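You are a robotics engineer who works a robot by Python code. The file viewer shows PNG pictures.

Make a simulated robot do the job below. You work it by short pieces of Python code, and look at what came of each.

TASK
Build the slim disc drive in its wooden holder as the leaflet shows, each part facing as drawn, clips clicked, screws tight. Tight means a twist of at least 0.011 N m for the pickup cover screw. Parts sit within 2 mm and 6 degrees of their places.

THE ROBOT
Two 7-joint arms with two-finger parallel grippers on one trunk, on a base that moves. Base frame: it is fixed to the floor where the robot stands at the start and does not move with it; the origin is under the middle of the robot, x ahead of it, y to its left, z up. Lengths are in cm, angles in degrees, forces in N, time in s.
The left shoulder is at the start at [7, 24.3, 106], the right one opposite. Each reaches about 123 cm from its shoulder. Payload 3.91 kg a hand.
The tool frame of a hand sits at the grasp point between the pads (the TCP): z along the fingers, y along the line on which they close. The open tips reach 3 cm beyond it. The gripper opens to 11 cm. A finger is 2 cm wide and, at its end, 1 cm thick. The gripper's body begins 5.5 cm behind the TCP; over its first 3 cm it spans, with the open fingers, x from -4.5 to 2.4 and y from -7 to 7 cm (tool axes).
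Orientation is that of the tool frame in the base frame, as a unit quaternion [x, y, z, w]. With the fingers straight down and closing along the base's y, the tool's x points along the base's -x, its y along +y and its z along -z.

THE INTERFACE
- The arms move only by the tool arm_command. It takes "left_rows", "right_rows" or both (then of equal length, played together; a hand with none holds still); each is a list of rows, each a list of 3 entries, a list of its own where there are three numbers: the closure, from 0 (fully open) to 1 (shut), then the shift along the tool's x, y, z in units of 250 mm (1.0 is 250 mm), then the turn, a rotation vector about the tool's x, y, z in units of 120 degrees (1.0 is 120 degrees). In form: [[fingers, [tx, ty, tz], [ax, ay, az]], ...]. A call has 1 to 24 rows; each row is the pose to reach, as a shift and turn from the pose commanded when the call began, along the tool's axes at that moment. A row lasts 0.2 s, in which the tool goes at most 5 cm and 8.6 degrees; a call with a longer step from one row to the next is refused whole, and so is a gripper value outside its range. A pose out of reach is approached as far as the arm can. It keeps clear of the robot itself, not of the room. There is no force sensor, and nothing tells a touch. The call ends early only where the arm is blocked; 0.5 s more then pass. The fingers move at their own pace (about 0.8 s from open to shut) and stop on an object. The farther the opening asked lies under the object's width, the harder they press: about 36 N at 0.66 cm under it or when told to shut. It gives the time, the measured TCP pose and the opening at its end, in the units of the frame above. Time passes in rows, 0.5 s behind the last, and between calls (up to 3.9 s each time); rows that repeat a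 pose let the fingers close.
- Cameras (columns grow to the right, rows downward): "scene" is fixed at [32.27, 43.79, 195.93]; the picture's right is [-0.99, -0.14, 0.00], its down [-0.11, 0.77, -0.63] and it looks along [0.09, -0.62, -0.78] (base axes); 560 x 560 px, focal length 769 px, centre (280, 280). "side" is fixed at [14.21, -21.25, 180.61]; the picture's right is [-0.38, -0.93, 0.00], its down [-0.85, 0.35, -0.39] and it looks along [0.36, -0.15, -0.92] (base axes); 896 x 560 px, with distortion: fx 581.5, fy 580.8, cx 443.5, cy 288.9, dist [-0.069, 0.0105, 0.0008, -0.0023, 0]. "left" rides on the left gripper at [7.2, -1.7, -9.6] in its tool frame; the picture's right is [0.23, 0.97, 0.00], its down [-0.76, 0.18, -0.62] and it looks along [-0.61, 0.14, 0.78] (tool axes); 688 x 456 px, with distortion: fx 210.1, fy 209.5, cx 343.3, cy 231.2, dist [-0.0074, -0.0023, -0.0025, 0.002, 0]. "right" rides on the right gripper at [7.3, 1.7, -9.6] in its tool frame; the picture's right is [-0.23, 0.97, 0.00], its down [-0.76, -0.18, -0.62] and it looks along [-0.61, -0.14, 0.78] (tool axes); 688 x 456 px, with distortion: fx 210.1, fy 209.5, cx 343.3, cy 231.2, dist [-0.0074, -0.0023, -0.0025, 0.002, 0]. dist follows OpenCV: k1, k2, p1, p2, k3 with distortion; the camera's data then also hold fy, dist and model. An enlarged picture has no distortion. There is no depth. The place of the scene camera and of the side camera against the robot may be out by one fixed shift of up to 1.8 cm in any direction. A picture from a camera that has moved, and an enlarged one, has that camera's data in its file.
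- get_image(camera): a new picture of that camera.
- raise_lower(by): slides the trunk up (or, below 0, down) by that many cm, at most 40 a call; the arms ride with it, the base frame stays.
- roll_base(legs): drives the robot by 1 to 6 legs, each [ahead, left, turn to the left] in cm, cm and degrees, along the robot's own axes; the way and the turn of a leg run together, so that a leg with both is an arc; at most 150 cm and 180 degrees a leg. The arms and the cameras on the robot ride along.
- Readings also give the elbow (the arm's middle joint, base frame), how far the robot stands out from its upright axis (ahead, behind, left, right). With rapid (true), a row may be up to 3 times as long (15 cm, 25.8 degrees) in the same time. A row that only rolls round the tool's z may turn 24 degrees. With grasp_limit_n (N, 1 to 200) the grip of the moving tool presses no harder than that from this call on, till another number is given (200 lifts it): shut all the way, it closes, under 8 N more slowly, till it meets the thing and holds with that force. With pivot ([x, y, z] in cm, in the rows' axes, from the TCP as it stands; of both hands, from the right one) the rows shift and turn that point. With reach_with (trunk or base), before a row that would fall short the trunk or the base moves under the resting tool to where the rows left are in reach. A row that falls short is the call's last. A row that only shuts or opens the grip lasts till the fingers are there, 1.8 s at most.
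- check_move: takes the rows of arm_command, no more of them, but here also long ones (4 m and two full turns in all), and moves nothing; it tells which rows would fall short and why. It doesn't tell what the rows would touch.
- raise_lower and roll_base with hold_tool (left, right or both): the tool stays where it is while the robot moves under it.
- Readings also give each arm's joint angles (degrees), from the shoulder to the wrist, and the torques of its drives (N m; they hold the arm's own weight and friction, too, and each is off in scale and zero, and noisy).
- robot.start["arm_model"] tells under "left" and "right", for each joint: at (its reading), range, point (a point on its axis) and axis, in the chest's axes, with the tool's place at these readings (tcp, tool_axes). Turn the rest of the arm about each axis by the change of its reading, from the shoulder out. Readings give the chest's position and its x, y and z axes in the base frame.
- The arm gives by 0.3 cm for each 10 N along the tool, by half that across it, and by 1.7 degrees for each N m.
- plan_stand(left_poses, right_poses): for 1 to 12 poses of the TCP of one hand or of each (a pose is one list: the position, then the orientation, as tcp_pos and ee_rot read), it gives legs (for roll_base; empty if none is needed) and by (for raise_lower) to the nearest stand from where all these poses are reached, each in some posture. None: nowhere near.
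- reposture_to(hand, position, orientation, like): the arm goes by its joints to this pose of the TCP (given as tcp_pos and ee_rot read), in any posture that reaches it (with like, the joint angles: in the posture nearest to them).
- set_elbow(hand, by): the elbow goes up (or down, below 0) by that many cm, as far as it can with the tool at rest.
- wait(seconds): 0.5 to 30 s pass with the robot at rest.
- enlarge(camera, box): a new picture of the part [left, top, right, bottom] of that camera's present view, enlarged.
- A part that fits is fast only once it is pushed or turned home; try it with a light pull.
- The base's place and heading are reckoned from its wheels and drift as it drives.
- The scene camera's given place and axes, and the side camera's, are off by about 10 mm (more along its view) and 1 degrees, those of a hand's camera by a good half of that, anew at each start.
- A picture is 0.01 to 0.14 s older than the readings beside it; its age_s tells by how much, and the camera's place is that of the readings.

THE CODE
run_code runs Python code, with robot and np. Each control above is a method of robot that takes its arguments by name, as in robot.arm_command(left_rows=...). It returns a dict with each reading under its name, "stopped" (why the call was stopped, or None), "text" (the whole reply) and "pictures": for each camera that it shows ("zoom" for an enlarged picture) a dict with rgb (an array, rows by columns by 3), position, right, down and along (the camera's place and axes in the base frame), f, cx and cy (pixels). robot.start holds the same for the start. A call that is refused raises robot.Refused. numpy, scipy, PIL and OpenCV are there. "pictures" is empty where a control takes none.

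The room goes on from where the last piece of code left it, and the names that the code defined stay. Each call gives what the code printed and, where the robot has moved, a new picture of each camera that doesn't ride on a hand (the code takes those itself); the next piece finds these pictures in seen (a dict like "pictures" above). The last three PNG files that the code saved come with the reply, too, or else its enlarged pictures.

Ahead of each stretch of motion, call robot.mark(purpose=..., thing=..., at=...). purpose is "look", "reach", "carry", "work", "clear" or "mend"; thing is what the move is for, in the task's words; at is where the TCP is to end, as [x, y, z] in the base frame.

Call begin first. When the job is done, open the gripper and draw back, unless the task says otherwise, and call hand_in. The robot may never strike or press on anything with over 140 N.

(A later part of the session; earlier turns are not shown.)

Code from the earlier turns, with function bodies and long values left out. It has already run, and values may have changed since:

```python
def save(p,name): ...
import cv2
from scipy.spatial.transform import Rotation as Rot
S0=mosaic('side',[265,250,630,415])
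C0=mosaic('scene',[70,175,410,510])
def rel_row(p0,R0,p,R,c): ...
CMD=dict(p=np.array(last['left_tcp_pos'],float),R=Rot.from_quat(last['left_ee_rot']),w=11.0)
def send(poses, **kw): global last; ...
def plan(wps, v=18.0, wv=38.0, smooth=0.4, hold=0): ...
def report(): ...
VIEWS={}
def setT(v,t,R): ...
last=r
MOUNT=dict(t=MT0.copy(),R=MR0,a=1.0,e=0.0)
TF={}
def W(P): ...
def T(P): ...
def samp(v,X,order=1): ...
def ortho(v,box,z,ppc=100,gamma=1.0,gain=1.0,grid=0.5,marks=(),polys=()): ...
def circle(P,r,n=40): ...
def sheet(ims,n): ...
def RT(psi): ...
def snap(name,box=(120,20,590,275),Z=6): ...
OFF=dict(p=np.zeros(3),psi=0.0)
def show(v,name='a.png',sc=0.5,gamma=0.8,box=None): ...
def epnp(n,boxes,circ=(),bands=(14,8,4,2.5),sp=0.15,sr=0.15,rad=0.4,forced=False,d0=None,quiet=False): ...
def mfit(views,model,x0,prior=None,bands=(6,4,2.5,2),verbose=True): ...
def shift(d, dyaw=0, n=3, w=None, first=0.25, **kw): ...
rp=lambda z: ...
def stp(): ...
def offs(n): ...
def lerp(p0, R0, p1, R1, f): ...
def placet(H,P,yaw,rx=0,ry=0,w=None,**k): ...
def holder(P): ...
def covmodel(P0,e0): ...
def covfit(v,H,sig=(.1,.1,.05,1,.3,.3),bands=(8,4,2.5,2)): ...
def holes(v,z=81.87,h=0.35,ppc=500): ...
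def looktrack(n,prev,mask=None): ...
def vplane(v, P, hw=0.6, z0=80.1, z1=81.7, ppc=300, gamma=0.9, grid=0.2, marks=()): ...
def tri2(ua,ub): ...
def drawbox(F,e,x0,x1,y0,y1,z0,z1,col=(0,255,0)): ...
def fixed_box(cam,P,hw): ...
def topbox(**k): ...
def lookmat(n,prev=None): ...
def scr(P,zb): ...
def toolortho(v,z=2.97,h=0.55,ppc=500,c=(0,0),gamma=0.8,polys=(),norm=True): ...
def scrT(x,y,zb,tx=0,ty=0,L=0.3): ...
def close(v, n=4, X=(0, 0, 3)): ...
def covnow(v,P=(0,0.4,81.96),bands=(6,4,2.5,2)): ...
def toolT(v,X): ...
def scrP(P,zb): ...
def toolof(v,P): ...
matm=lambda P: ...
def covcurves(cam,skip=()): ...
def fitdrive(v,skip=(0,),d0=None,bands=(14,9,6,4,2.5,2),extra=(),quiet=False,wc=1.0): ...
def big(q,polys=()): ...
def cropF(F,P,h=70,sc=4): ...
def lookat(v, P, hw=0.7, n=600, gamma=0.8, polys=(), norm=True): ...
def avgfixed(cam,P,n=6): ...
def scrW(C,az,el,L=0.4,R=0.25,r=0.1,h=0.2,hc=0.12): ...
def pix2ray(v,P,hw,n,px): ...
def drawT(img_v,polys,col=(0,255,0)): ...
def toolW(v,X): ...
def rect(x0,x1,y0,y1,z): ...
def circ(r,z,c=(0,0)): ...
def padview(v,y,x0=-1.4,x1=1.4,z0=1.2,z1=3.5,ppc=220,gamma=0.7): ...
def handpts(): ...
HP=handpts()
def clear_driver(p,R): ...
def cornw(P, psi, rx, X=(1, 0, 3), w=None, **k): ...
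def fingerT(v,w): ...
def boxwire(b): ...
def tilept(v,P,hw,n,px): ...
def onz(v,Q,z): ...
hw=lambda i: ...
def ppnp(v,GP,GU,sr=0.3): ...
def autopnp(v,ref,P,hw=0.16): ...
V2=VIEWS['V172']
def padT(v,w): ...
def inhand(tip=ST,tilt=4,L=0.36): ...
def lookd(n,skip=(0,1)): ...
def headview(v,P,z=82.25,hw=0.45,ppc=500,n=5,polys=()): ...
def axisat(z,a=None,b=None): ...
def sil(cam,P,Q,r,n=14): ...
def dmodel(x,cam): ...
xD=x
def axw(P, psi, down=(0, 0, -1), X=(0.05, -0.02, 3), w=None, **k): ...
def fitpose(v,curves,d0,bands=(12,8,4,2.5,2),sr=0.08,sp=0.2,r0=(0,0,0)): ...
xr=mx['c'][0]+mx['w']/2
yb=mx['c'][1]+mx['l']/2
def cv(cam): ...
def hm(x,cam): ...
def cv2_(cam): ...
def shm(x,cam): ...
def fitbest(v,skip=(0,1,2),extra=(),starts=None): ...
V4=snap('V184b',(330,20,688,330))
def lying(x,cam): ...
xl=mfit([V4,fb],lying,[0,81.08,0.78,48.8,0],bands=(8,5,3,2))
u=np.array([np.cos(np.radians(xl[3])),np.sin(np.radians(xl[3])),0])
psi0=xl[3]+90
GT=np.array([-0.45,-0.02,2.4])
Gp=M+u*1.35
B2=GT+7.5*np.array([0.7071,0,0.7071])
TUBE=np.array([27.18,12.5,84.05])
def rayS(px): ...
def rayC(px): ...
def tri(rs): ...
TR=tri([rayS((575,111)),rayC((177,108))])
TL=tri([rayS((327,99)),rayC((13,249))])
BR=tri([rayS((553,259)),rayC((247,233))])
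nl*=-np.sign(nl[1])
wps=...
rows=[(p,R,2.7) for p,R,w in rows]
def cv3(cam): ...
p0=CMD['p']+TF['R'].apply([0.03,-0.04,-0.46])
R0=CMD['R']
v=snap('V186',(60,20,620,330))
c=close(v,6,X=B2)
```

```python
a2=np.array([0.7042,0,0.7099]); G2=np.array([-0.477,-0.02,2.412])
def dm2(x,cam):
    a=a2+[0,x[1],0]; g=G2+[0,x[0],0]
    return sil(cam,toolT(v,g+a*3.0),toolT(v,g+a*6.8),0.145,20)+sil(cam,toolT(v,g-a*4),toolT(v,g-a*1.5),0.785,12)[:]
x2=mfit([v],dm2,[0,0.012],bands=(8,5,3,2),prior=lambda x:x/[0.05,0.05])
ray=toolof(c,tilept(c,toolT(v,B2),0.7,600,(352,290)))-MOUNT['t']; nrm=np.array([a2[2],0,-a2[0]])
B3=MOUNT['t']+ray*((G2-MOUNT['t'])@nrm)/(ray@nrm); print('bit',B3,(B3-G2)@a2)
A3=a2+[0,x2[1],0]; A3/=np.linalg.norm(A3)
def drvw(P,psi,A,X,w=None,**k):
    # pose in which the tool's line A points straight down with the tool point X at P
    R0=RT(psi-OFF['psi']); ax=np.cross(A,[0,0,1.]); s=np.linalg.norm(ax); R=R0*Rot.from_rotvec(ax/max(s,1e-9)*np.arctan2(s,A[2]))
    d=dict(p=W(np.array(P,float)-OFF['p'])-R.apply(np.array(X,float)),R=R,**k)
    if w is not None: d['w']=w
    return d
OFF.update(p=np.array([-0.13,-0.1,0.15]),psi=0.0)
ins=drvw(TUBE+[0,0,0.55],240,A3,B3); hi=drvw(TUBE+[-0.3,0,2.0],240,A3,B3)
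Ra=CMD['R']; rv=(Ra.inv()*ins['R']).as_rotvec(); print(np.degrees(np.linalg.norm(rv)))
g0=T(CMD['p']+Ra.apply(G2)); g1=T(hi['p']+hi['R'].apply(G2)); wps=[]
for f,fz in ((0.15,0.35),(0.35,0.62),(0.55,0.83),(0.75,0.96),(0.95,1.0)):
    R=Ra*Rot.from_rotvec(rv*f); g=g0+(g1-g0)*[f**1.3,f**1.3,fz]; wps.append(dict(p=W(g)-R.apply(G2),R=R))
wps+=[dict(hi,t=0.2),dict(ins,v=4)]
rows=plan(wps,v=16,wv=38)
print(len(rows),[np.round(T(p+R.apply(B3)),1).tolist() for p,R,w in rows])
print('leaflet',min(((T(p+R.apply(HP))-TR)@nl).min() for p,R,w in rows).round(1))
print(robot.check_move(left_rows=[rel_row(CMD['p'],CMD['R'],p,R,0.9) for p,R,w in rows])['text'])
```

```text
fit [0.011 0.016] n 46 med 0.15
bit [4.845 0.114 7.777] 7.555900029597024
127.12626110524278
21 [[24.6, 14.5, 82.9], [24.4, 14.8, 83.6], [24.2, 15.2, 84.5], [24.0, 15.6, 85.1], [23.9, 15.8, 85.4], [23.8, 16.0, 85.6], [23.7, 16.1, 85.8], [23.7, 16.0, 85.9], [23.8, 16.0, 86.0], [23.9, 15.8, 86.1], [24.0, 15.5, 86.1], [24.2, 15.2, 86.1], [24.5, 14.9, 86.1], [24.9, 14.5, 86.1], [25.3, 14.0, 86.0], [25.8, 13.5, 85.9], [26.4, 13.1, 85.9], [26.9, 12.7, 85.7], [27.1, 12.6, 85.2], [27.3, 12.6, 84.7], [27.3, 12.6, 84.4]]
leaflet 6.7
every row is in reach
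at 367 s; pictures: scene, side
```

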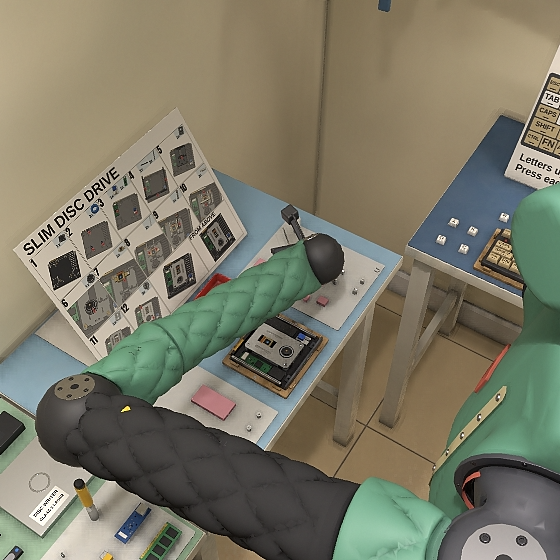

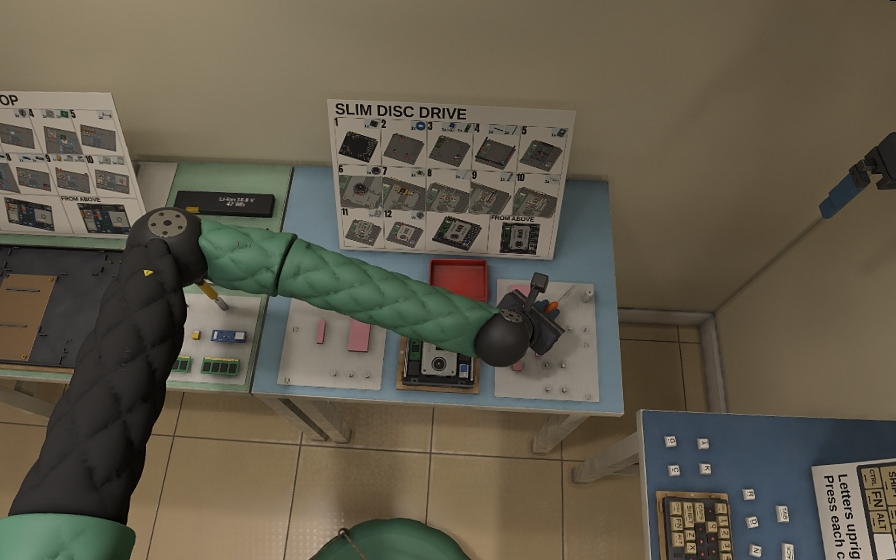

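```python
robot.mark(purpose='mend',thing='screwdriver, stood in its tube for a new grip',at=list(map(float,rows[-1][0])))
send(rows); report()
v=snap('V187',(60,0,620,300)); show(v,'a.png',sc=0.4)
c=close(v,8,X=B3); P=TUBE+[0,0,0.3]; fb=avgfixed('side',P); fa=avgfixed('scene',P,4)
def rightz(P,n=6):
    r=robot.get_image(camera='right')['pictures']['right']; d=W(P)-np.array(r['position']); uu=np.array([d@r['right'],d@r['down']])/(d@r['along'])*210+[343.3,231.2]
    box=[int(uu[0]-57),max(0,int(uu[1]-38)),int(uu[0]+58),max(0,int(uu[1]-38))+76]
    zs=[robot.enlarge(camera='right',box=box)['pictures']['zoom'] for i in range(n)]
    q=dict(zs[0]); q['rgb']=np.mean([z['rgb'] for z in zs],0).astype(np.float32); q['name']='right'
    for k in ('position','right','down','along'): q[k]=np.array(q[k],float)
    return q
fr=rightz(P)
save(sheet([lookat(c,P,hw=1.0,n=520),lookat(fb,P,hw=1.0,n=520),lookat(fr,P,hw=1.0,n=520),lookat(fa,P,hw=1.0,n=520)],2),'b.png')
print('bit by readings',toolT(v,B3))
```

```text
t 372.1 tcp [ 45.04 -60.72  93.55] yaw -145.41 w 1.48 | meas-cmd [-0.033  0.175  0.166] rot [-0.006  0.13   0.235] | elbow [56.89, -2.98, 98.71] q [62.9, -6.1, -72.2, 78.6, -86.7, 73.7, 129.0] tq [56.93, -10.03, 26.4, 15.3, 0.25, -0.22, -0.47]
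bit by readings [27.18  12.484 84.62 ]
at 372 s; pictures: scene, side, a.png, b.png
```

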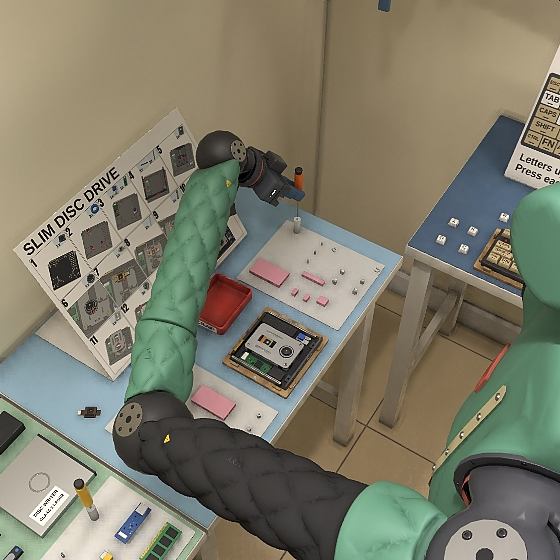

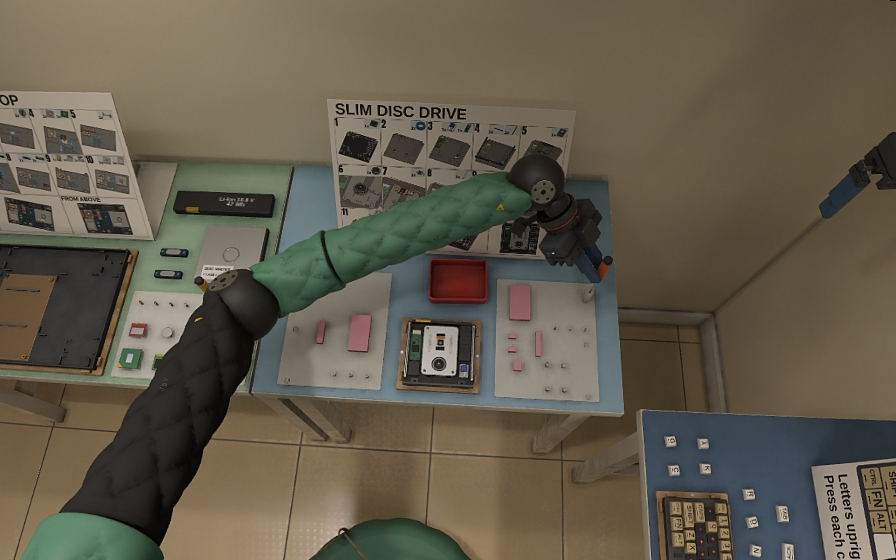

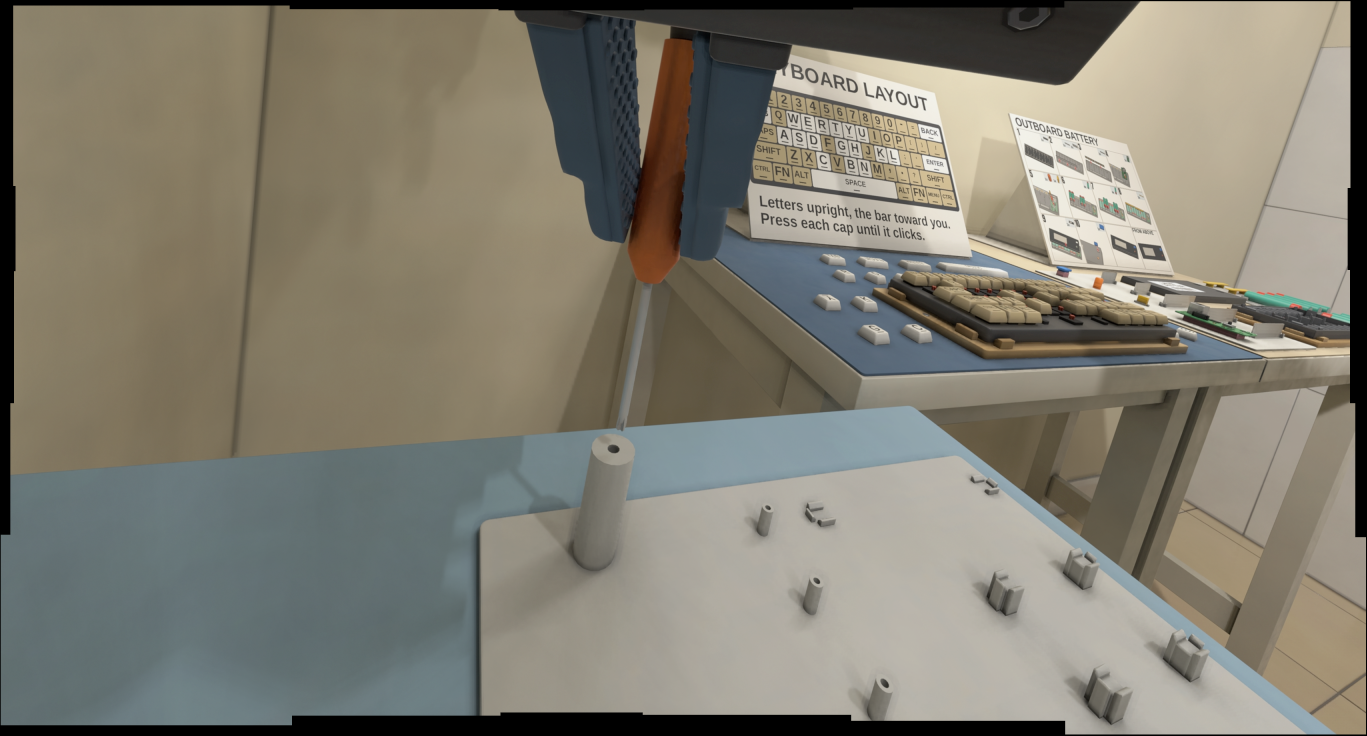

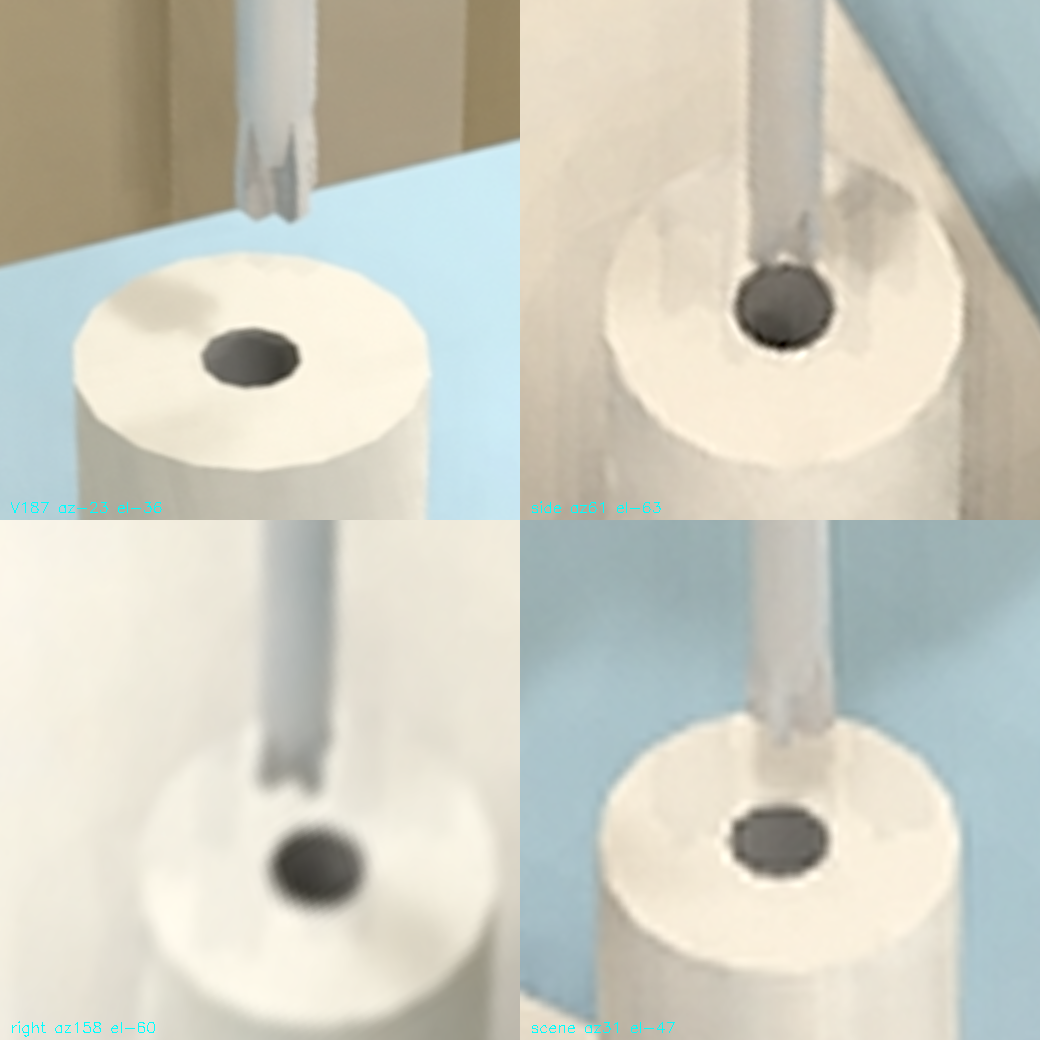

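```python
def relvec(obs,P,hw=1.0,n=520):
    A=[];b=[]
    for vv,tip,hole in obs:
        t,u_,w_,d=pix2ray(vv,P,hw,n,tip); h,_,_,_=pix2ray(vv,P,hw,n,hole); A+=[u_,w_]; b+=list(t-h)
    x=np.linalg.lstsq(np.array(A),np.array(b),rcond=None)[0]; print('rel',x,np.array(A)@x-b); return x
x=relvec([(c,(274,203),(251,358)),(fb,(266,243),(264,307)),(fr,(292,246),(317,346)),(fa,(273,202),(259,322))],P)
shift([-x[0],-x[1],-x[2]-0.3],n=3,first=0.4)
def tubelook(n,X):
    global v,c,fb,fa,fr
    v=snap(n,(200,60,480,220)); c=close(v,5,X=X); P=TUBE+[0,0,0.3]; fb=avgfixed('side',P,4); fa=avgfixed('scene',P,4); fr=rightz(P,4)
    save(sheet([lookat(q,P,hw=1.0,n=520) for q in (c,fb,fr,fa)],2),'b.png'); print('by readings',toolT(v,X))
tubelook('V188',B3)
```

```text
rel [-0.042 -0.086  0.748] [ 0.007  0.003 -0.003  0.011  0.    -0.005 -0.001 -0.007]
t 372.9 tcp [ 45.05 -60.83  92.52] yaw -145.32 w 1.48 | meas-cmd [-0.083  0.14   0.184] rot [0.125 0.216 0.326] | elbow [56.49, -3.46, 98.18] q [62.5, -6.3, -72.7, 77.7, -86.8, 73.5, 128.1] tq [58.51, -9.89, 25.79, 14.09, 0.12, -0.9, -0.41]
by readings [27.264 12.522 83.59 ]
at 373 s; pictures: scene, side, b.png
```

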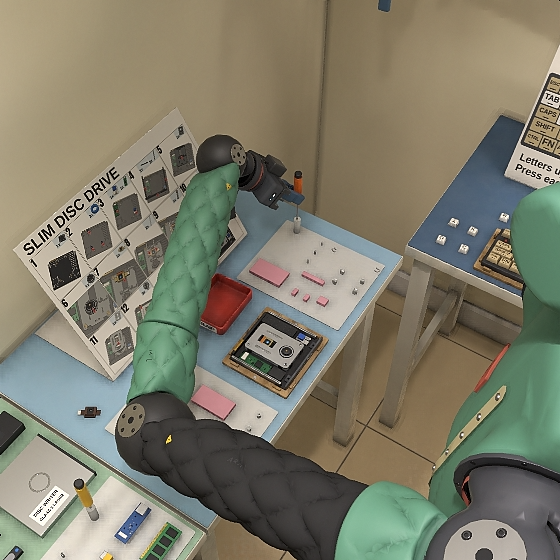

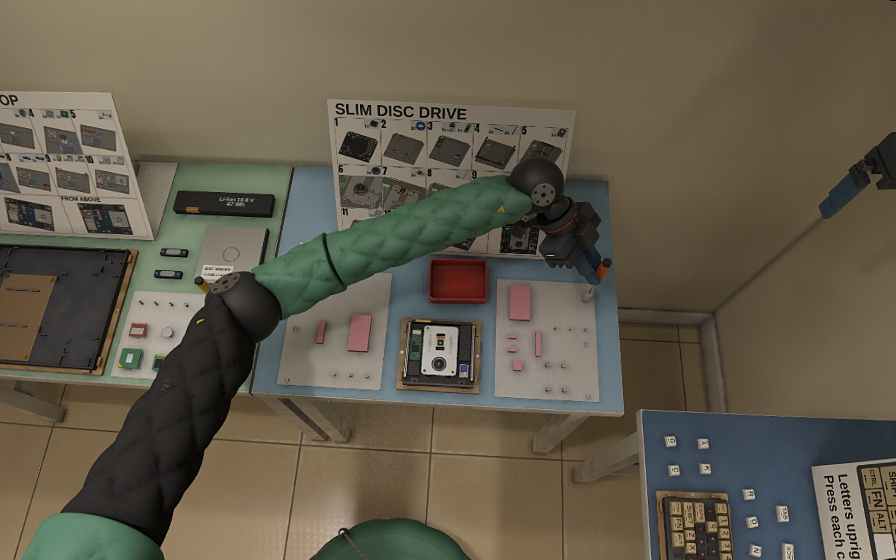

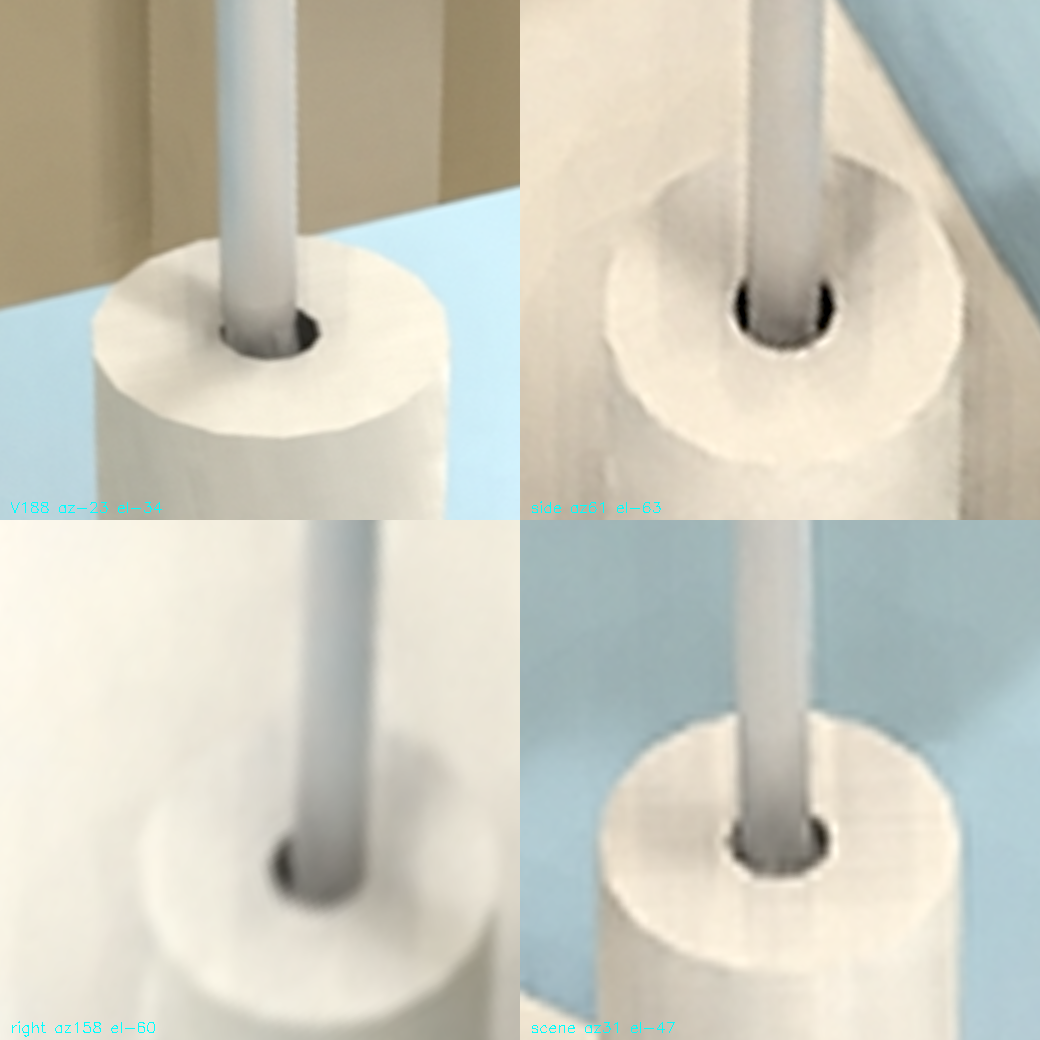

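```python
V5,V6,V7=VIEWS['V185'],VIEWS['V186'],VIEWS['V187']
def bitview(q,B,A,hw=0.4,n=480):
    # picture of the bit with its axis upright, tip down
    P=toolT(q,B); cam=T(q['position']); d=P-cam; d/=np.linalg.norm(d); a=TF['R'].inv().apply(q['tR'].apply(A)); w=-(a-d*(a@d)); w/=np.linalg.norm(w); uu=np.cross(d,w)
    s=np.linspace(-hw,hw,n); X,Y=np.meshgrid(s,s[::-1]); G=P+X[...,None]*uu+(Y[...,None]+0.15)*w
    o=samp(q,W(G.reshape(-1,3)).reshape(G.shape)).astype(float); o=np.clip((o-np.percentile(o,1))/(np.percentile(o,99.5)-np.percentile(o,1)),0,1)
    return (255*o).astype(np.uint8)
save(sheet([bitview(V5,toolof(V5,Gp+u*7.55),a2),bitview(V6,B3,A3),bitview(V7,B3,A3)],3),'a.png')
```

```text
at 373 s; pictures: a.png
```

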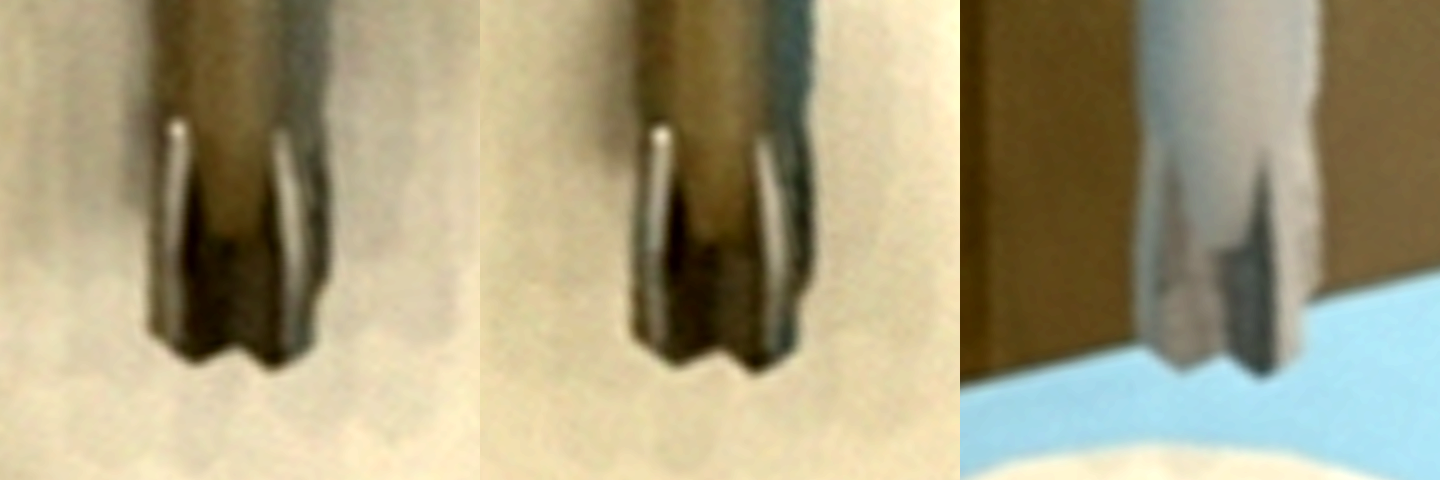

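```python
p0,R0=CMD['p'].copy(),CMD['R']; sx=TF['R'].apply([-0.012,-0.03,0])
pe=p0+sx+[0,0,-3.38]
rows=[(p0+sx+[0,0,-z],R0,0.8) for z in (0.6,1.7,2.7,3.25,3.38)]+[(pe,R0,2.8)]*2
robot.mark(purpose='mend',thing='screwdriver, stood in its tube for a new grip',at=list(map(float,pe)))
send(rows); report()
OFF.update(p=np.array([-0.14,-0.12,0.14]),psi=0.0)
Gv=np.array([0.05,-0.02,2.0]); vert=axw((27.19,12.51,87.85),210,X=Gv); Ra=CMD['R']; rv=(Ra.inv()*vert['R']).as_rotvec()
g0=CMD['p']+Ra.apply(G2); g1=vert['p']+vert['R'].apply(Gv); wps=[]
for f in (0.25,0.5,0.75,1.0):
    R=Ra*Rot.from_rotvec(rv*f); wps.append(dict(p=g0+(g1-g0)*f-R.apply(G2+(Gv-G2)*f),R=R,w=2.8))
rows=plan(wps,wv=38)
print(len(rows),[np.round(R.inv().apply(W(np.array([27.19,12.51,93.2])-OFF['p'])-p),1).tolist() for p,R,w in rows])
if last['left_width']>2.5:
    robot.mark(purpose='mend',thing='screwdriver, new grip from above',at=list(map(float,rows[-1][0])))
    send(rows); report()
v=snap('V189',(60,20,620,280)); show(v,'a.png',sc=0.4)
x0=np.array([0.05,-0.02,0.05,-0.02]); xh=mfit([v],hm,x0,prior=lambda x:(x-x0)/0.3,bands=(20,12,8,4,2.5))
fa=fixed_box('scene',(27.25,12.45,87),40); fb=fixed_box('side',(27.25,12.45,87),50); save(sheet([fa['rgb'],fb['rgb']],2),'b.png')
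```

```text
t 374.6 tcp [ 45.14 -60.61  89.16] yaw -145.38 w 2.79 | meas-cmd [0.029 0.336 0.204] rot [-0.018  0.173  0.267] | elbow [56.08, -2.53, 96.76] q [60.7, -6.0, -73.8, 76.8, -87.5, 72.1, 126.1] tq [56.73, -10.95, 25.19, 15.98, 0.11, -0.22, -0.4]
10 [[-4.2, -0.1, -1.6], [-3.9, 0.0, -1.9], [-3.4, 0.1, -2.2], [-2.8, 0.2, -2.5], [-2.3, 0.2, -2.8], [-1.7, 0.2, -3.0], [-1.1, 0.2, -3.2], [-0.5, 0.1, -3.3], [-0.1, 0.0, -3.3], [0.0, -0.0, -3.4]]
t 377.2 tcp [ 43.39 -62.06  90.08] yaw -175.19 w 2.79 | meas-cmd [0.044 0.016 0.37 ] rot [-0.005  0.115  0.088] | elbow [55.62, -12.57, 112.06] q [78.6, -16.2, -91.6, 74.3, -101.4, 88.3, 113.9] tq [55.79, -5.27, 27.23, 7.05, -0.32, 0.05, -0.44]
  fit [ 0.281 -0.117  0.298 -0.138] n 39 med 0.02
at 377 s; pictures: scene, side, a.png, b.png
```

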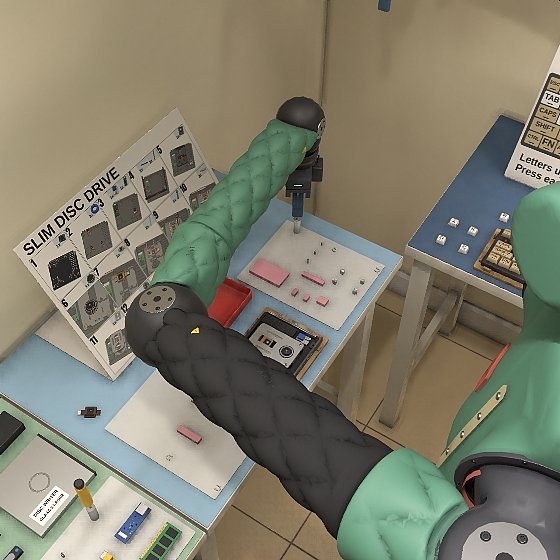

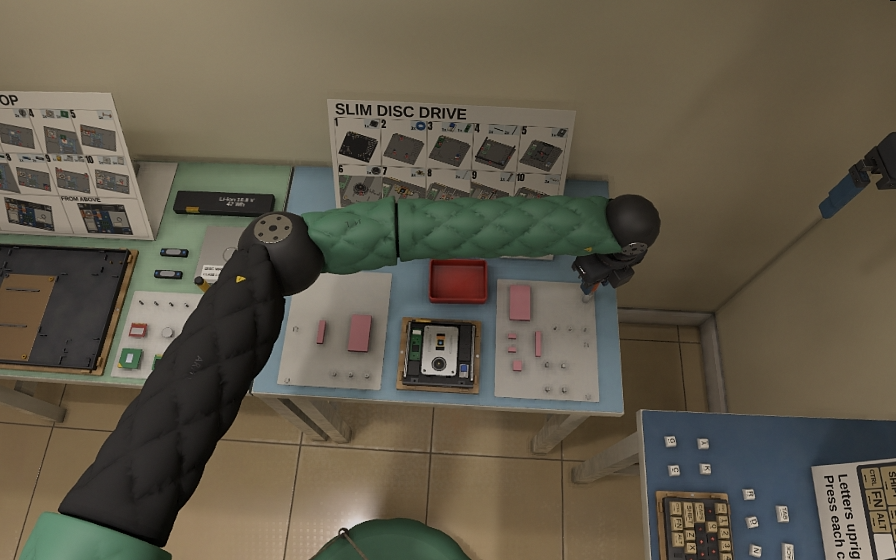

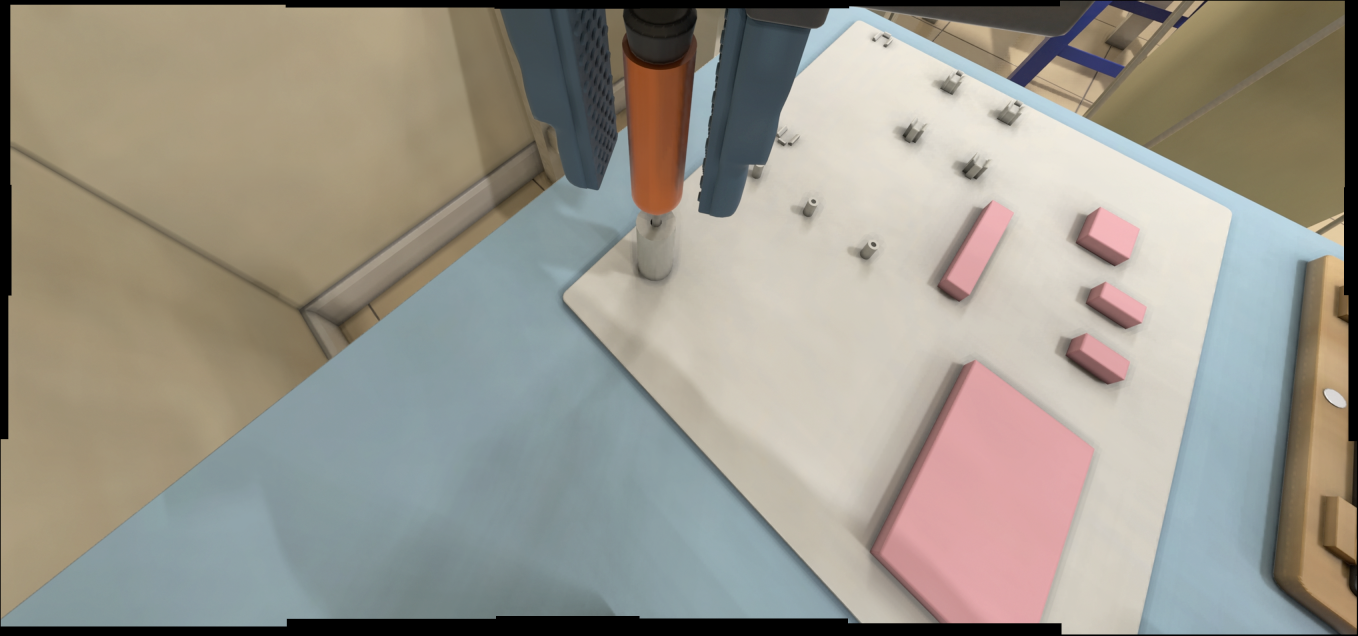

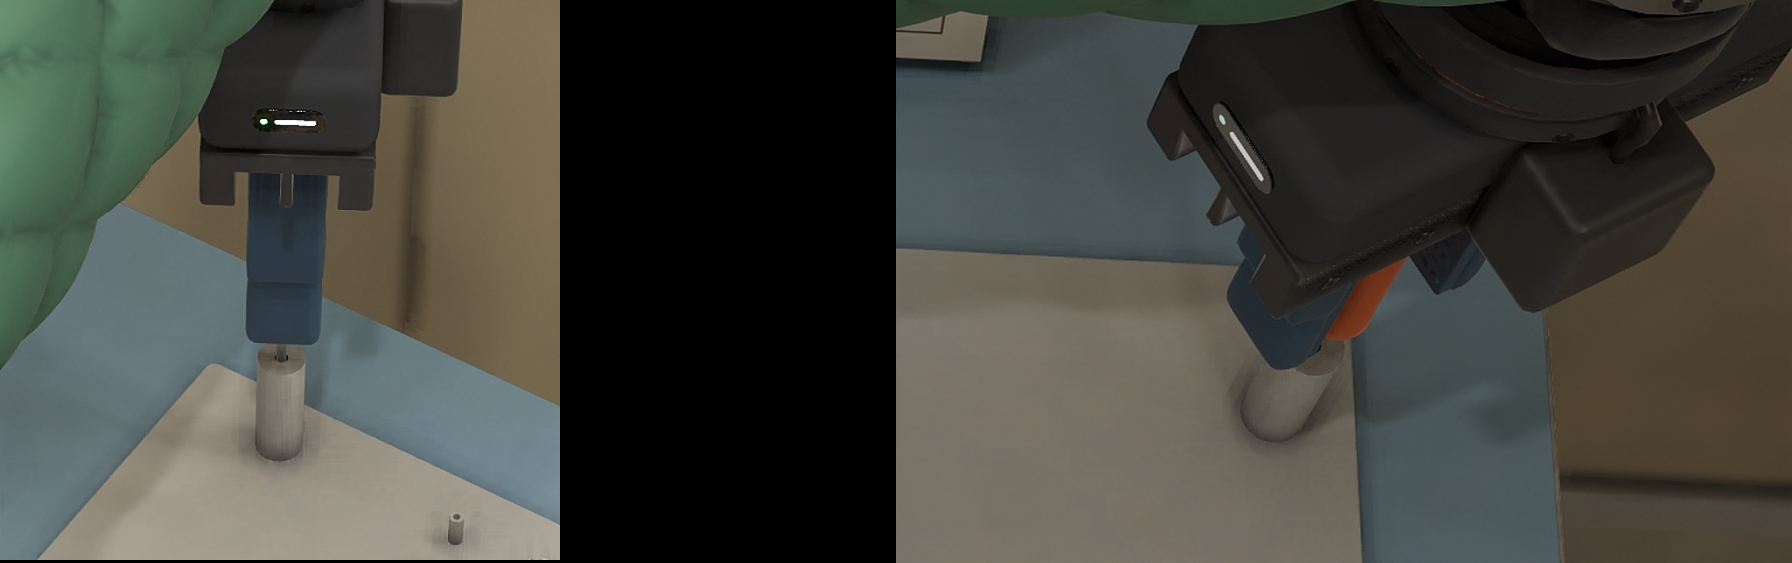

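```python
epnp('V189',['matR','bS','bC2','bP'],[],sr=0.08,bands=(12,8,4,2.5,2))
print('tube axis in tool',toolof(v,(27.18,12.5,80.27)),toolof(v,(27.18,12.5,84.05)),toolof(v,(27.18,12.5,92)))
def hm2(x,cam):
    return sil(cam,toolT(v,(x[0],x[1],3.0)),toolT(v,(x[2],x[3],-1.8)),x[4],20)
cam=T(v['position'])
ims=[]
for (z,r) in ((92.3,0.79),(84.05,0.69),(80.27,0.69)):
    cc=close(v,3,X=toolof(v,(27.18,12.5,z))) if z<90 else snap('tmp',(280,150,420,300))
    if z>90: cc['tp'],cc['tR']=v['tp'],v['tR']; setT(cc,v['position'],v['tR']*MOUNT['R'])
    ims.append(ortho(cc,(26.1,11.4,28.3,13.6),z,ppc=220,gamma=0.7,grid=0.2,polys=[circle([27.18,12.5,z],r),circle([27.18,12.5,z],0.19)]))
save(sheet(ims,3),'a.png')
```

```text
V189 {'matR': [0.3, 0.4, 0.7], 'bS': [0.1, 0.4, 0.4, 0.7], 'bC2': [0.8, 0.4, 0.5, 1.8], 'bP': [0.5, 0.2, 0.8, 0.6]} sd 0.018
  tip [27.294 12.504 86.921] psi -149.93 axis [-0.167 -0.289] tip-cmdtip [-0.079 -0.093  0.211] true-read [-0.037 -0.11  -0.159] [ 0.279  0.076 -0.017]
tube axis in tool [ 0.073 -0.067  9.652] [ 0.062 -0.086  5.872] [ 0.039 -0.126 -2.078]
at 377 s; pictures: a.png
```

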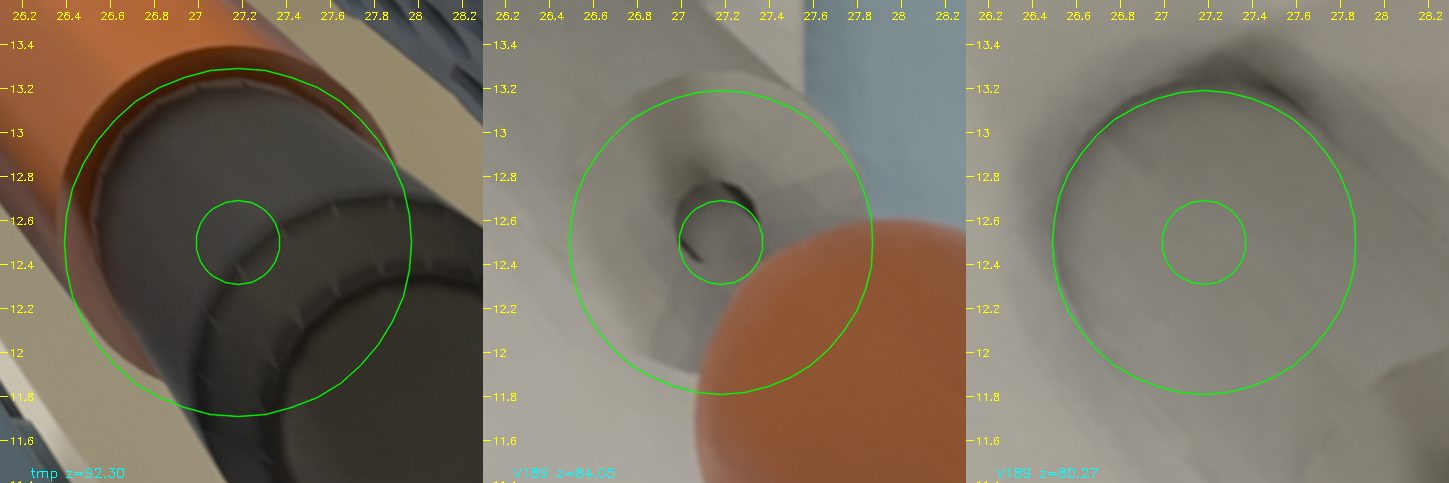

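```python
p0=CMD['p']+CMD['R'].apply([0.08,-0.07,0]); R0=CMD['R']
PICK=dict(p=p0.copy(),R=R0)
robot.mark(purpose='mend',thing='screwdriver, new grip from above',at=list(map(float,p0)))
send([(p0,R0,1.9)]+[(p0,R0,0.7)]*4); report()
if 1.2<last['left_width']<1.65:
    robot.mark(purpose='carry',thing='screwdriver',at=list(map(float,p0+[0,0,4.6])))
    send([(p0+[0,0,s],R0,0.7) for s in (0.5,1.7,3.1,4.1,4.6)]); report()
tubelook('V190',np.array([0.05,-0.02,9.65]))
save(bitview(c,np.array([0.05,-0.02,9.65]),[0,0,1],n=600),'a.png')
```

```text
t 378.4 tcp [ 43.34 -61.85  89.93] yaw -175.19 w 1.62 | meas-cmd [-0.08  0.15  0.22] rot [0.11  0.119 0.088] | elbow [55.82, -12.51, 111.84] q [78.5, -16.1, -91.6, 74.3, -101.4, 88.3, 113.9] tq [54.99, -6.95, 27.55, 7.33, -0.42, 0.16, -0.45]
t 379.9 tcp [ 43.48 -61.93  94.56] yaw -175.19 w 1.62 | meas-cmd [0.06 0.07 0.25] rot [0.105 0.234 0.088] | elbow [56.09, -12.5, 113.75] q [80.4, -16.0, -88.6, 75.4, -100.2, 91.2, 114.3] tq [56.25, -5.93, 28.95, 7.89, -0.08, 0.5, -0.42]
by readings [27.141 12.645 84.91 ]
at 380 s; pictures: scene, side, b.png, a.png
```

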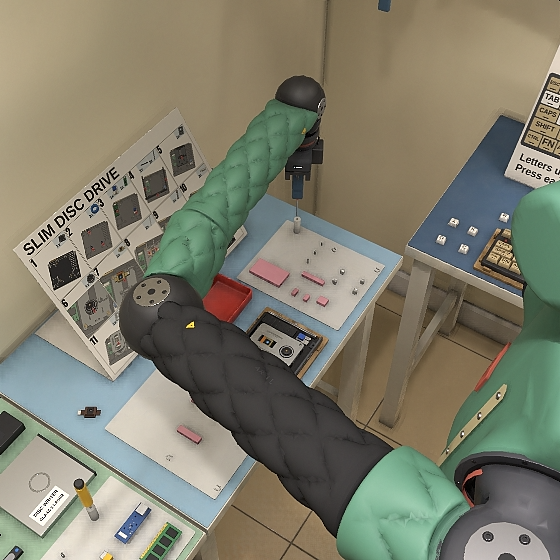

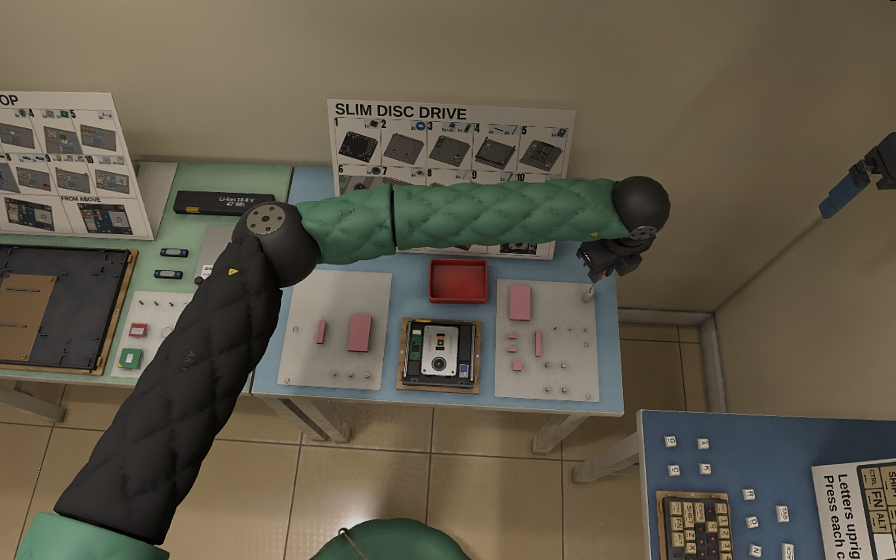

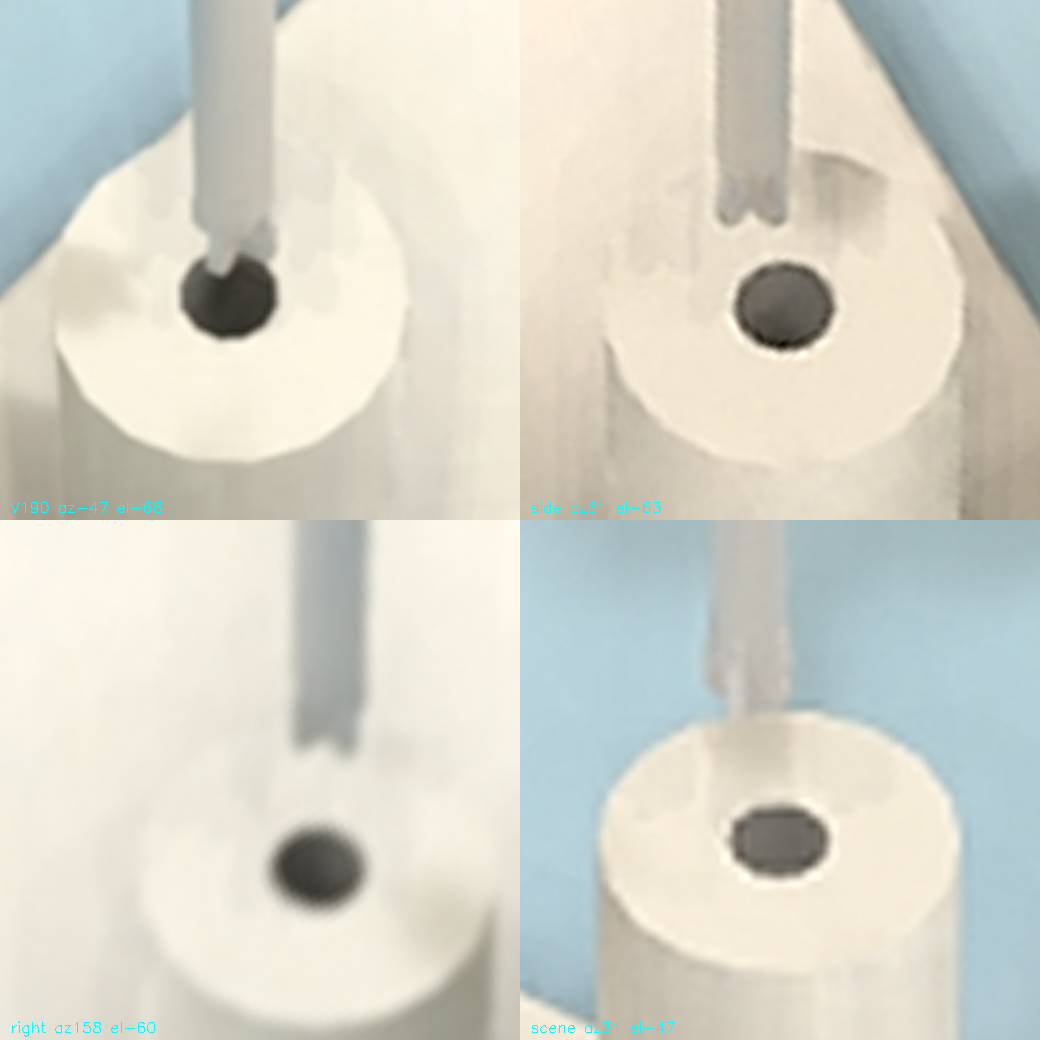

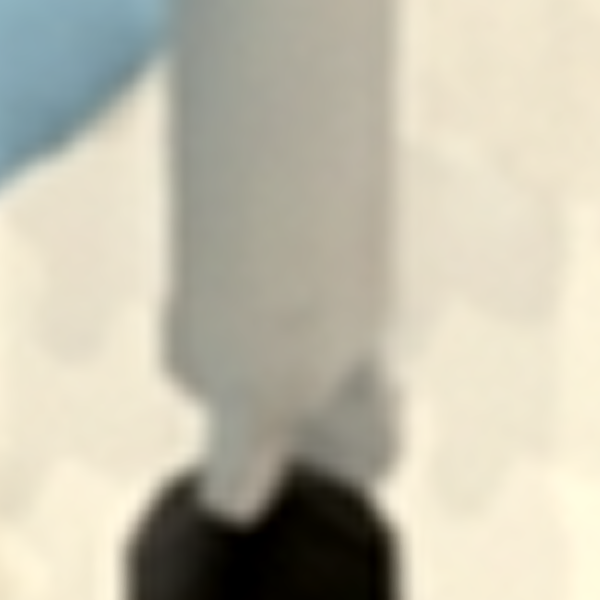

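```python
q=snap('V190b',(270,130,430,340)); show(q,'a.png',sc=0.9,gamma=0.55)
P=toolT(v,(0,0,0)); fr=rightz(P,6); fb=avgfixed('side',P,4)
save(sheet([lookat(fr,P,hw=4.5,n=700,gamma=0.55),lookat(fb,P,hw=4.5,n=700,gamma=0.55)],2),'b.png')
save(sheet([vplane(V2,(27.3,12.4,92),hw=1.3,z0=90.5,z1=94,ppc=170,grid=0.5,gamma=0.6),vplane(VIEWS['V187'],(27.18,12.5,92),hw=1.3,z0=87,z1=90.5,ppc=170,grid=0.5,gamma=0.6),ortho(V4,(14.5,3.3,18,6.8),81.04,ppc=170,gamma=0.6)],3),'c.png')
```

```text
at 380 s; pictures: a.png, b.png, c.png
```

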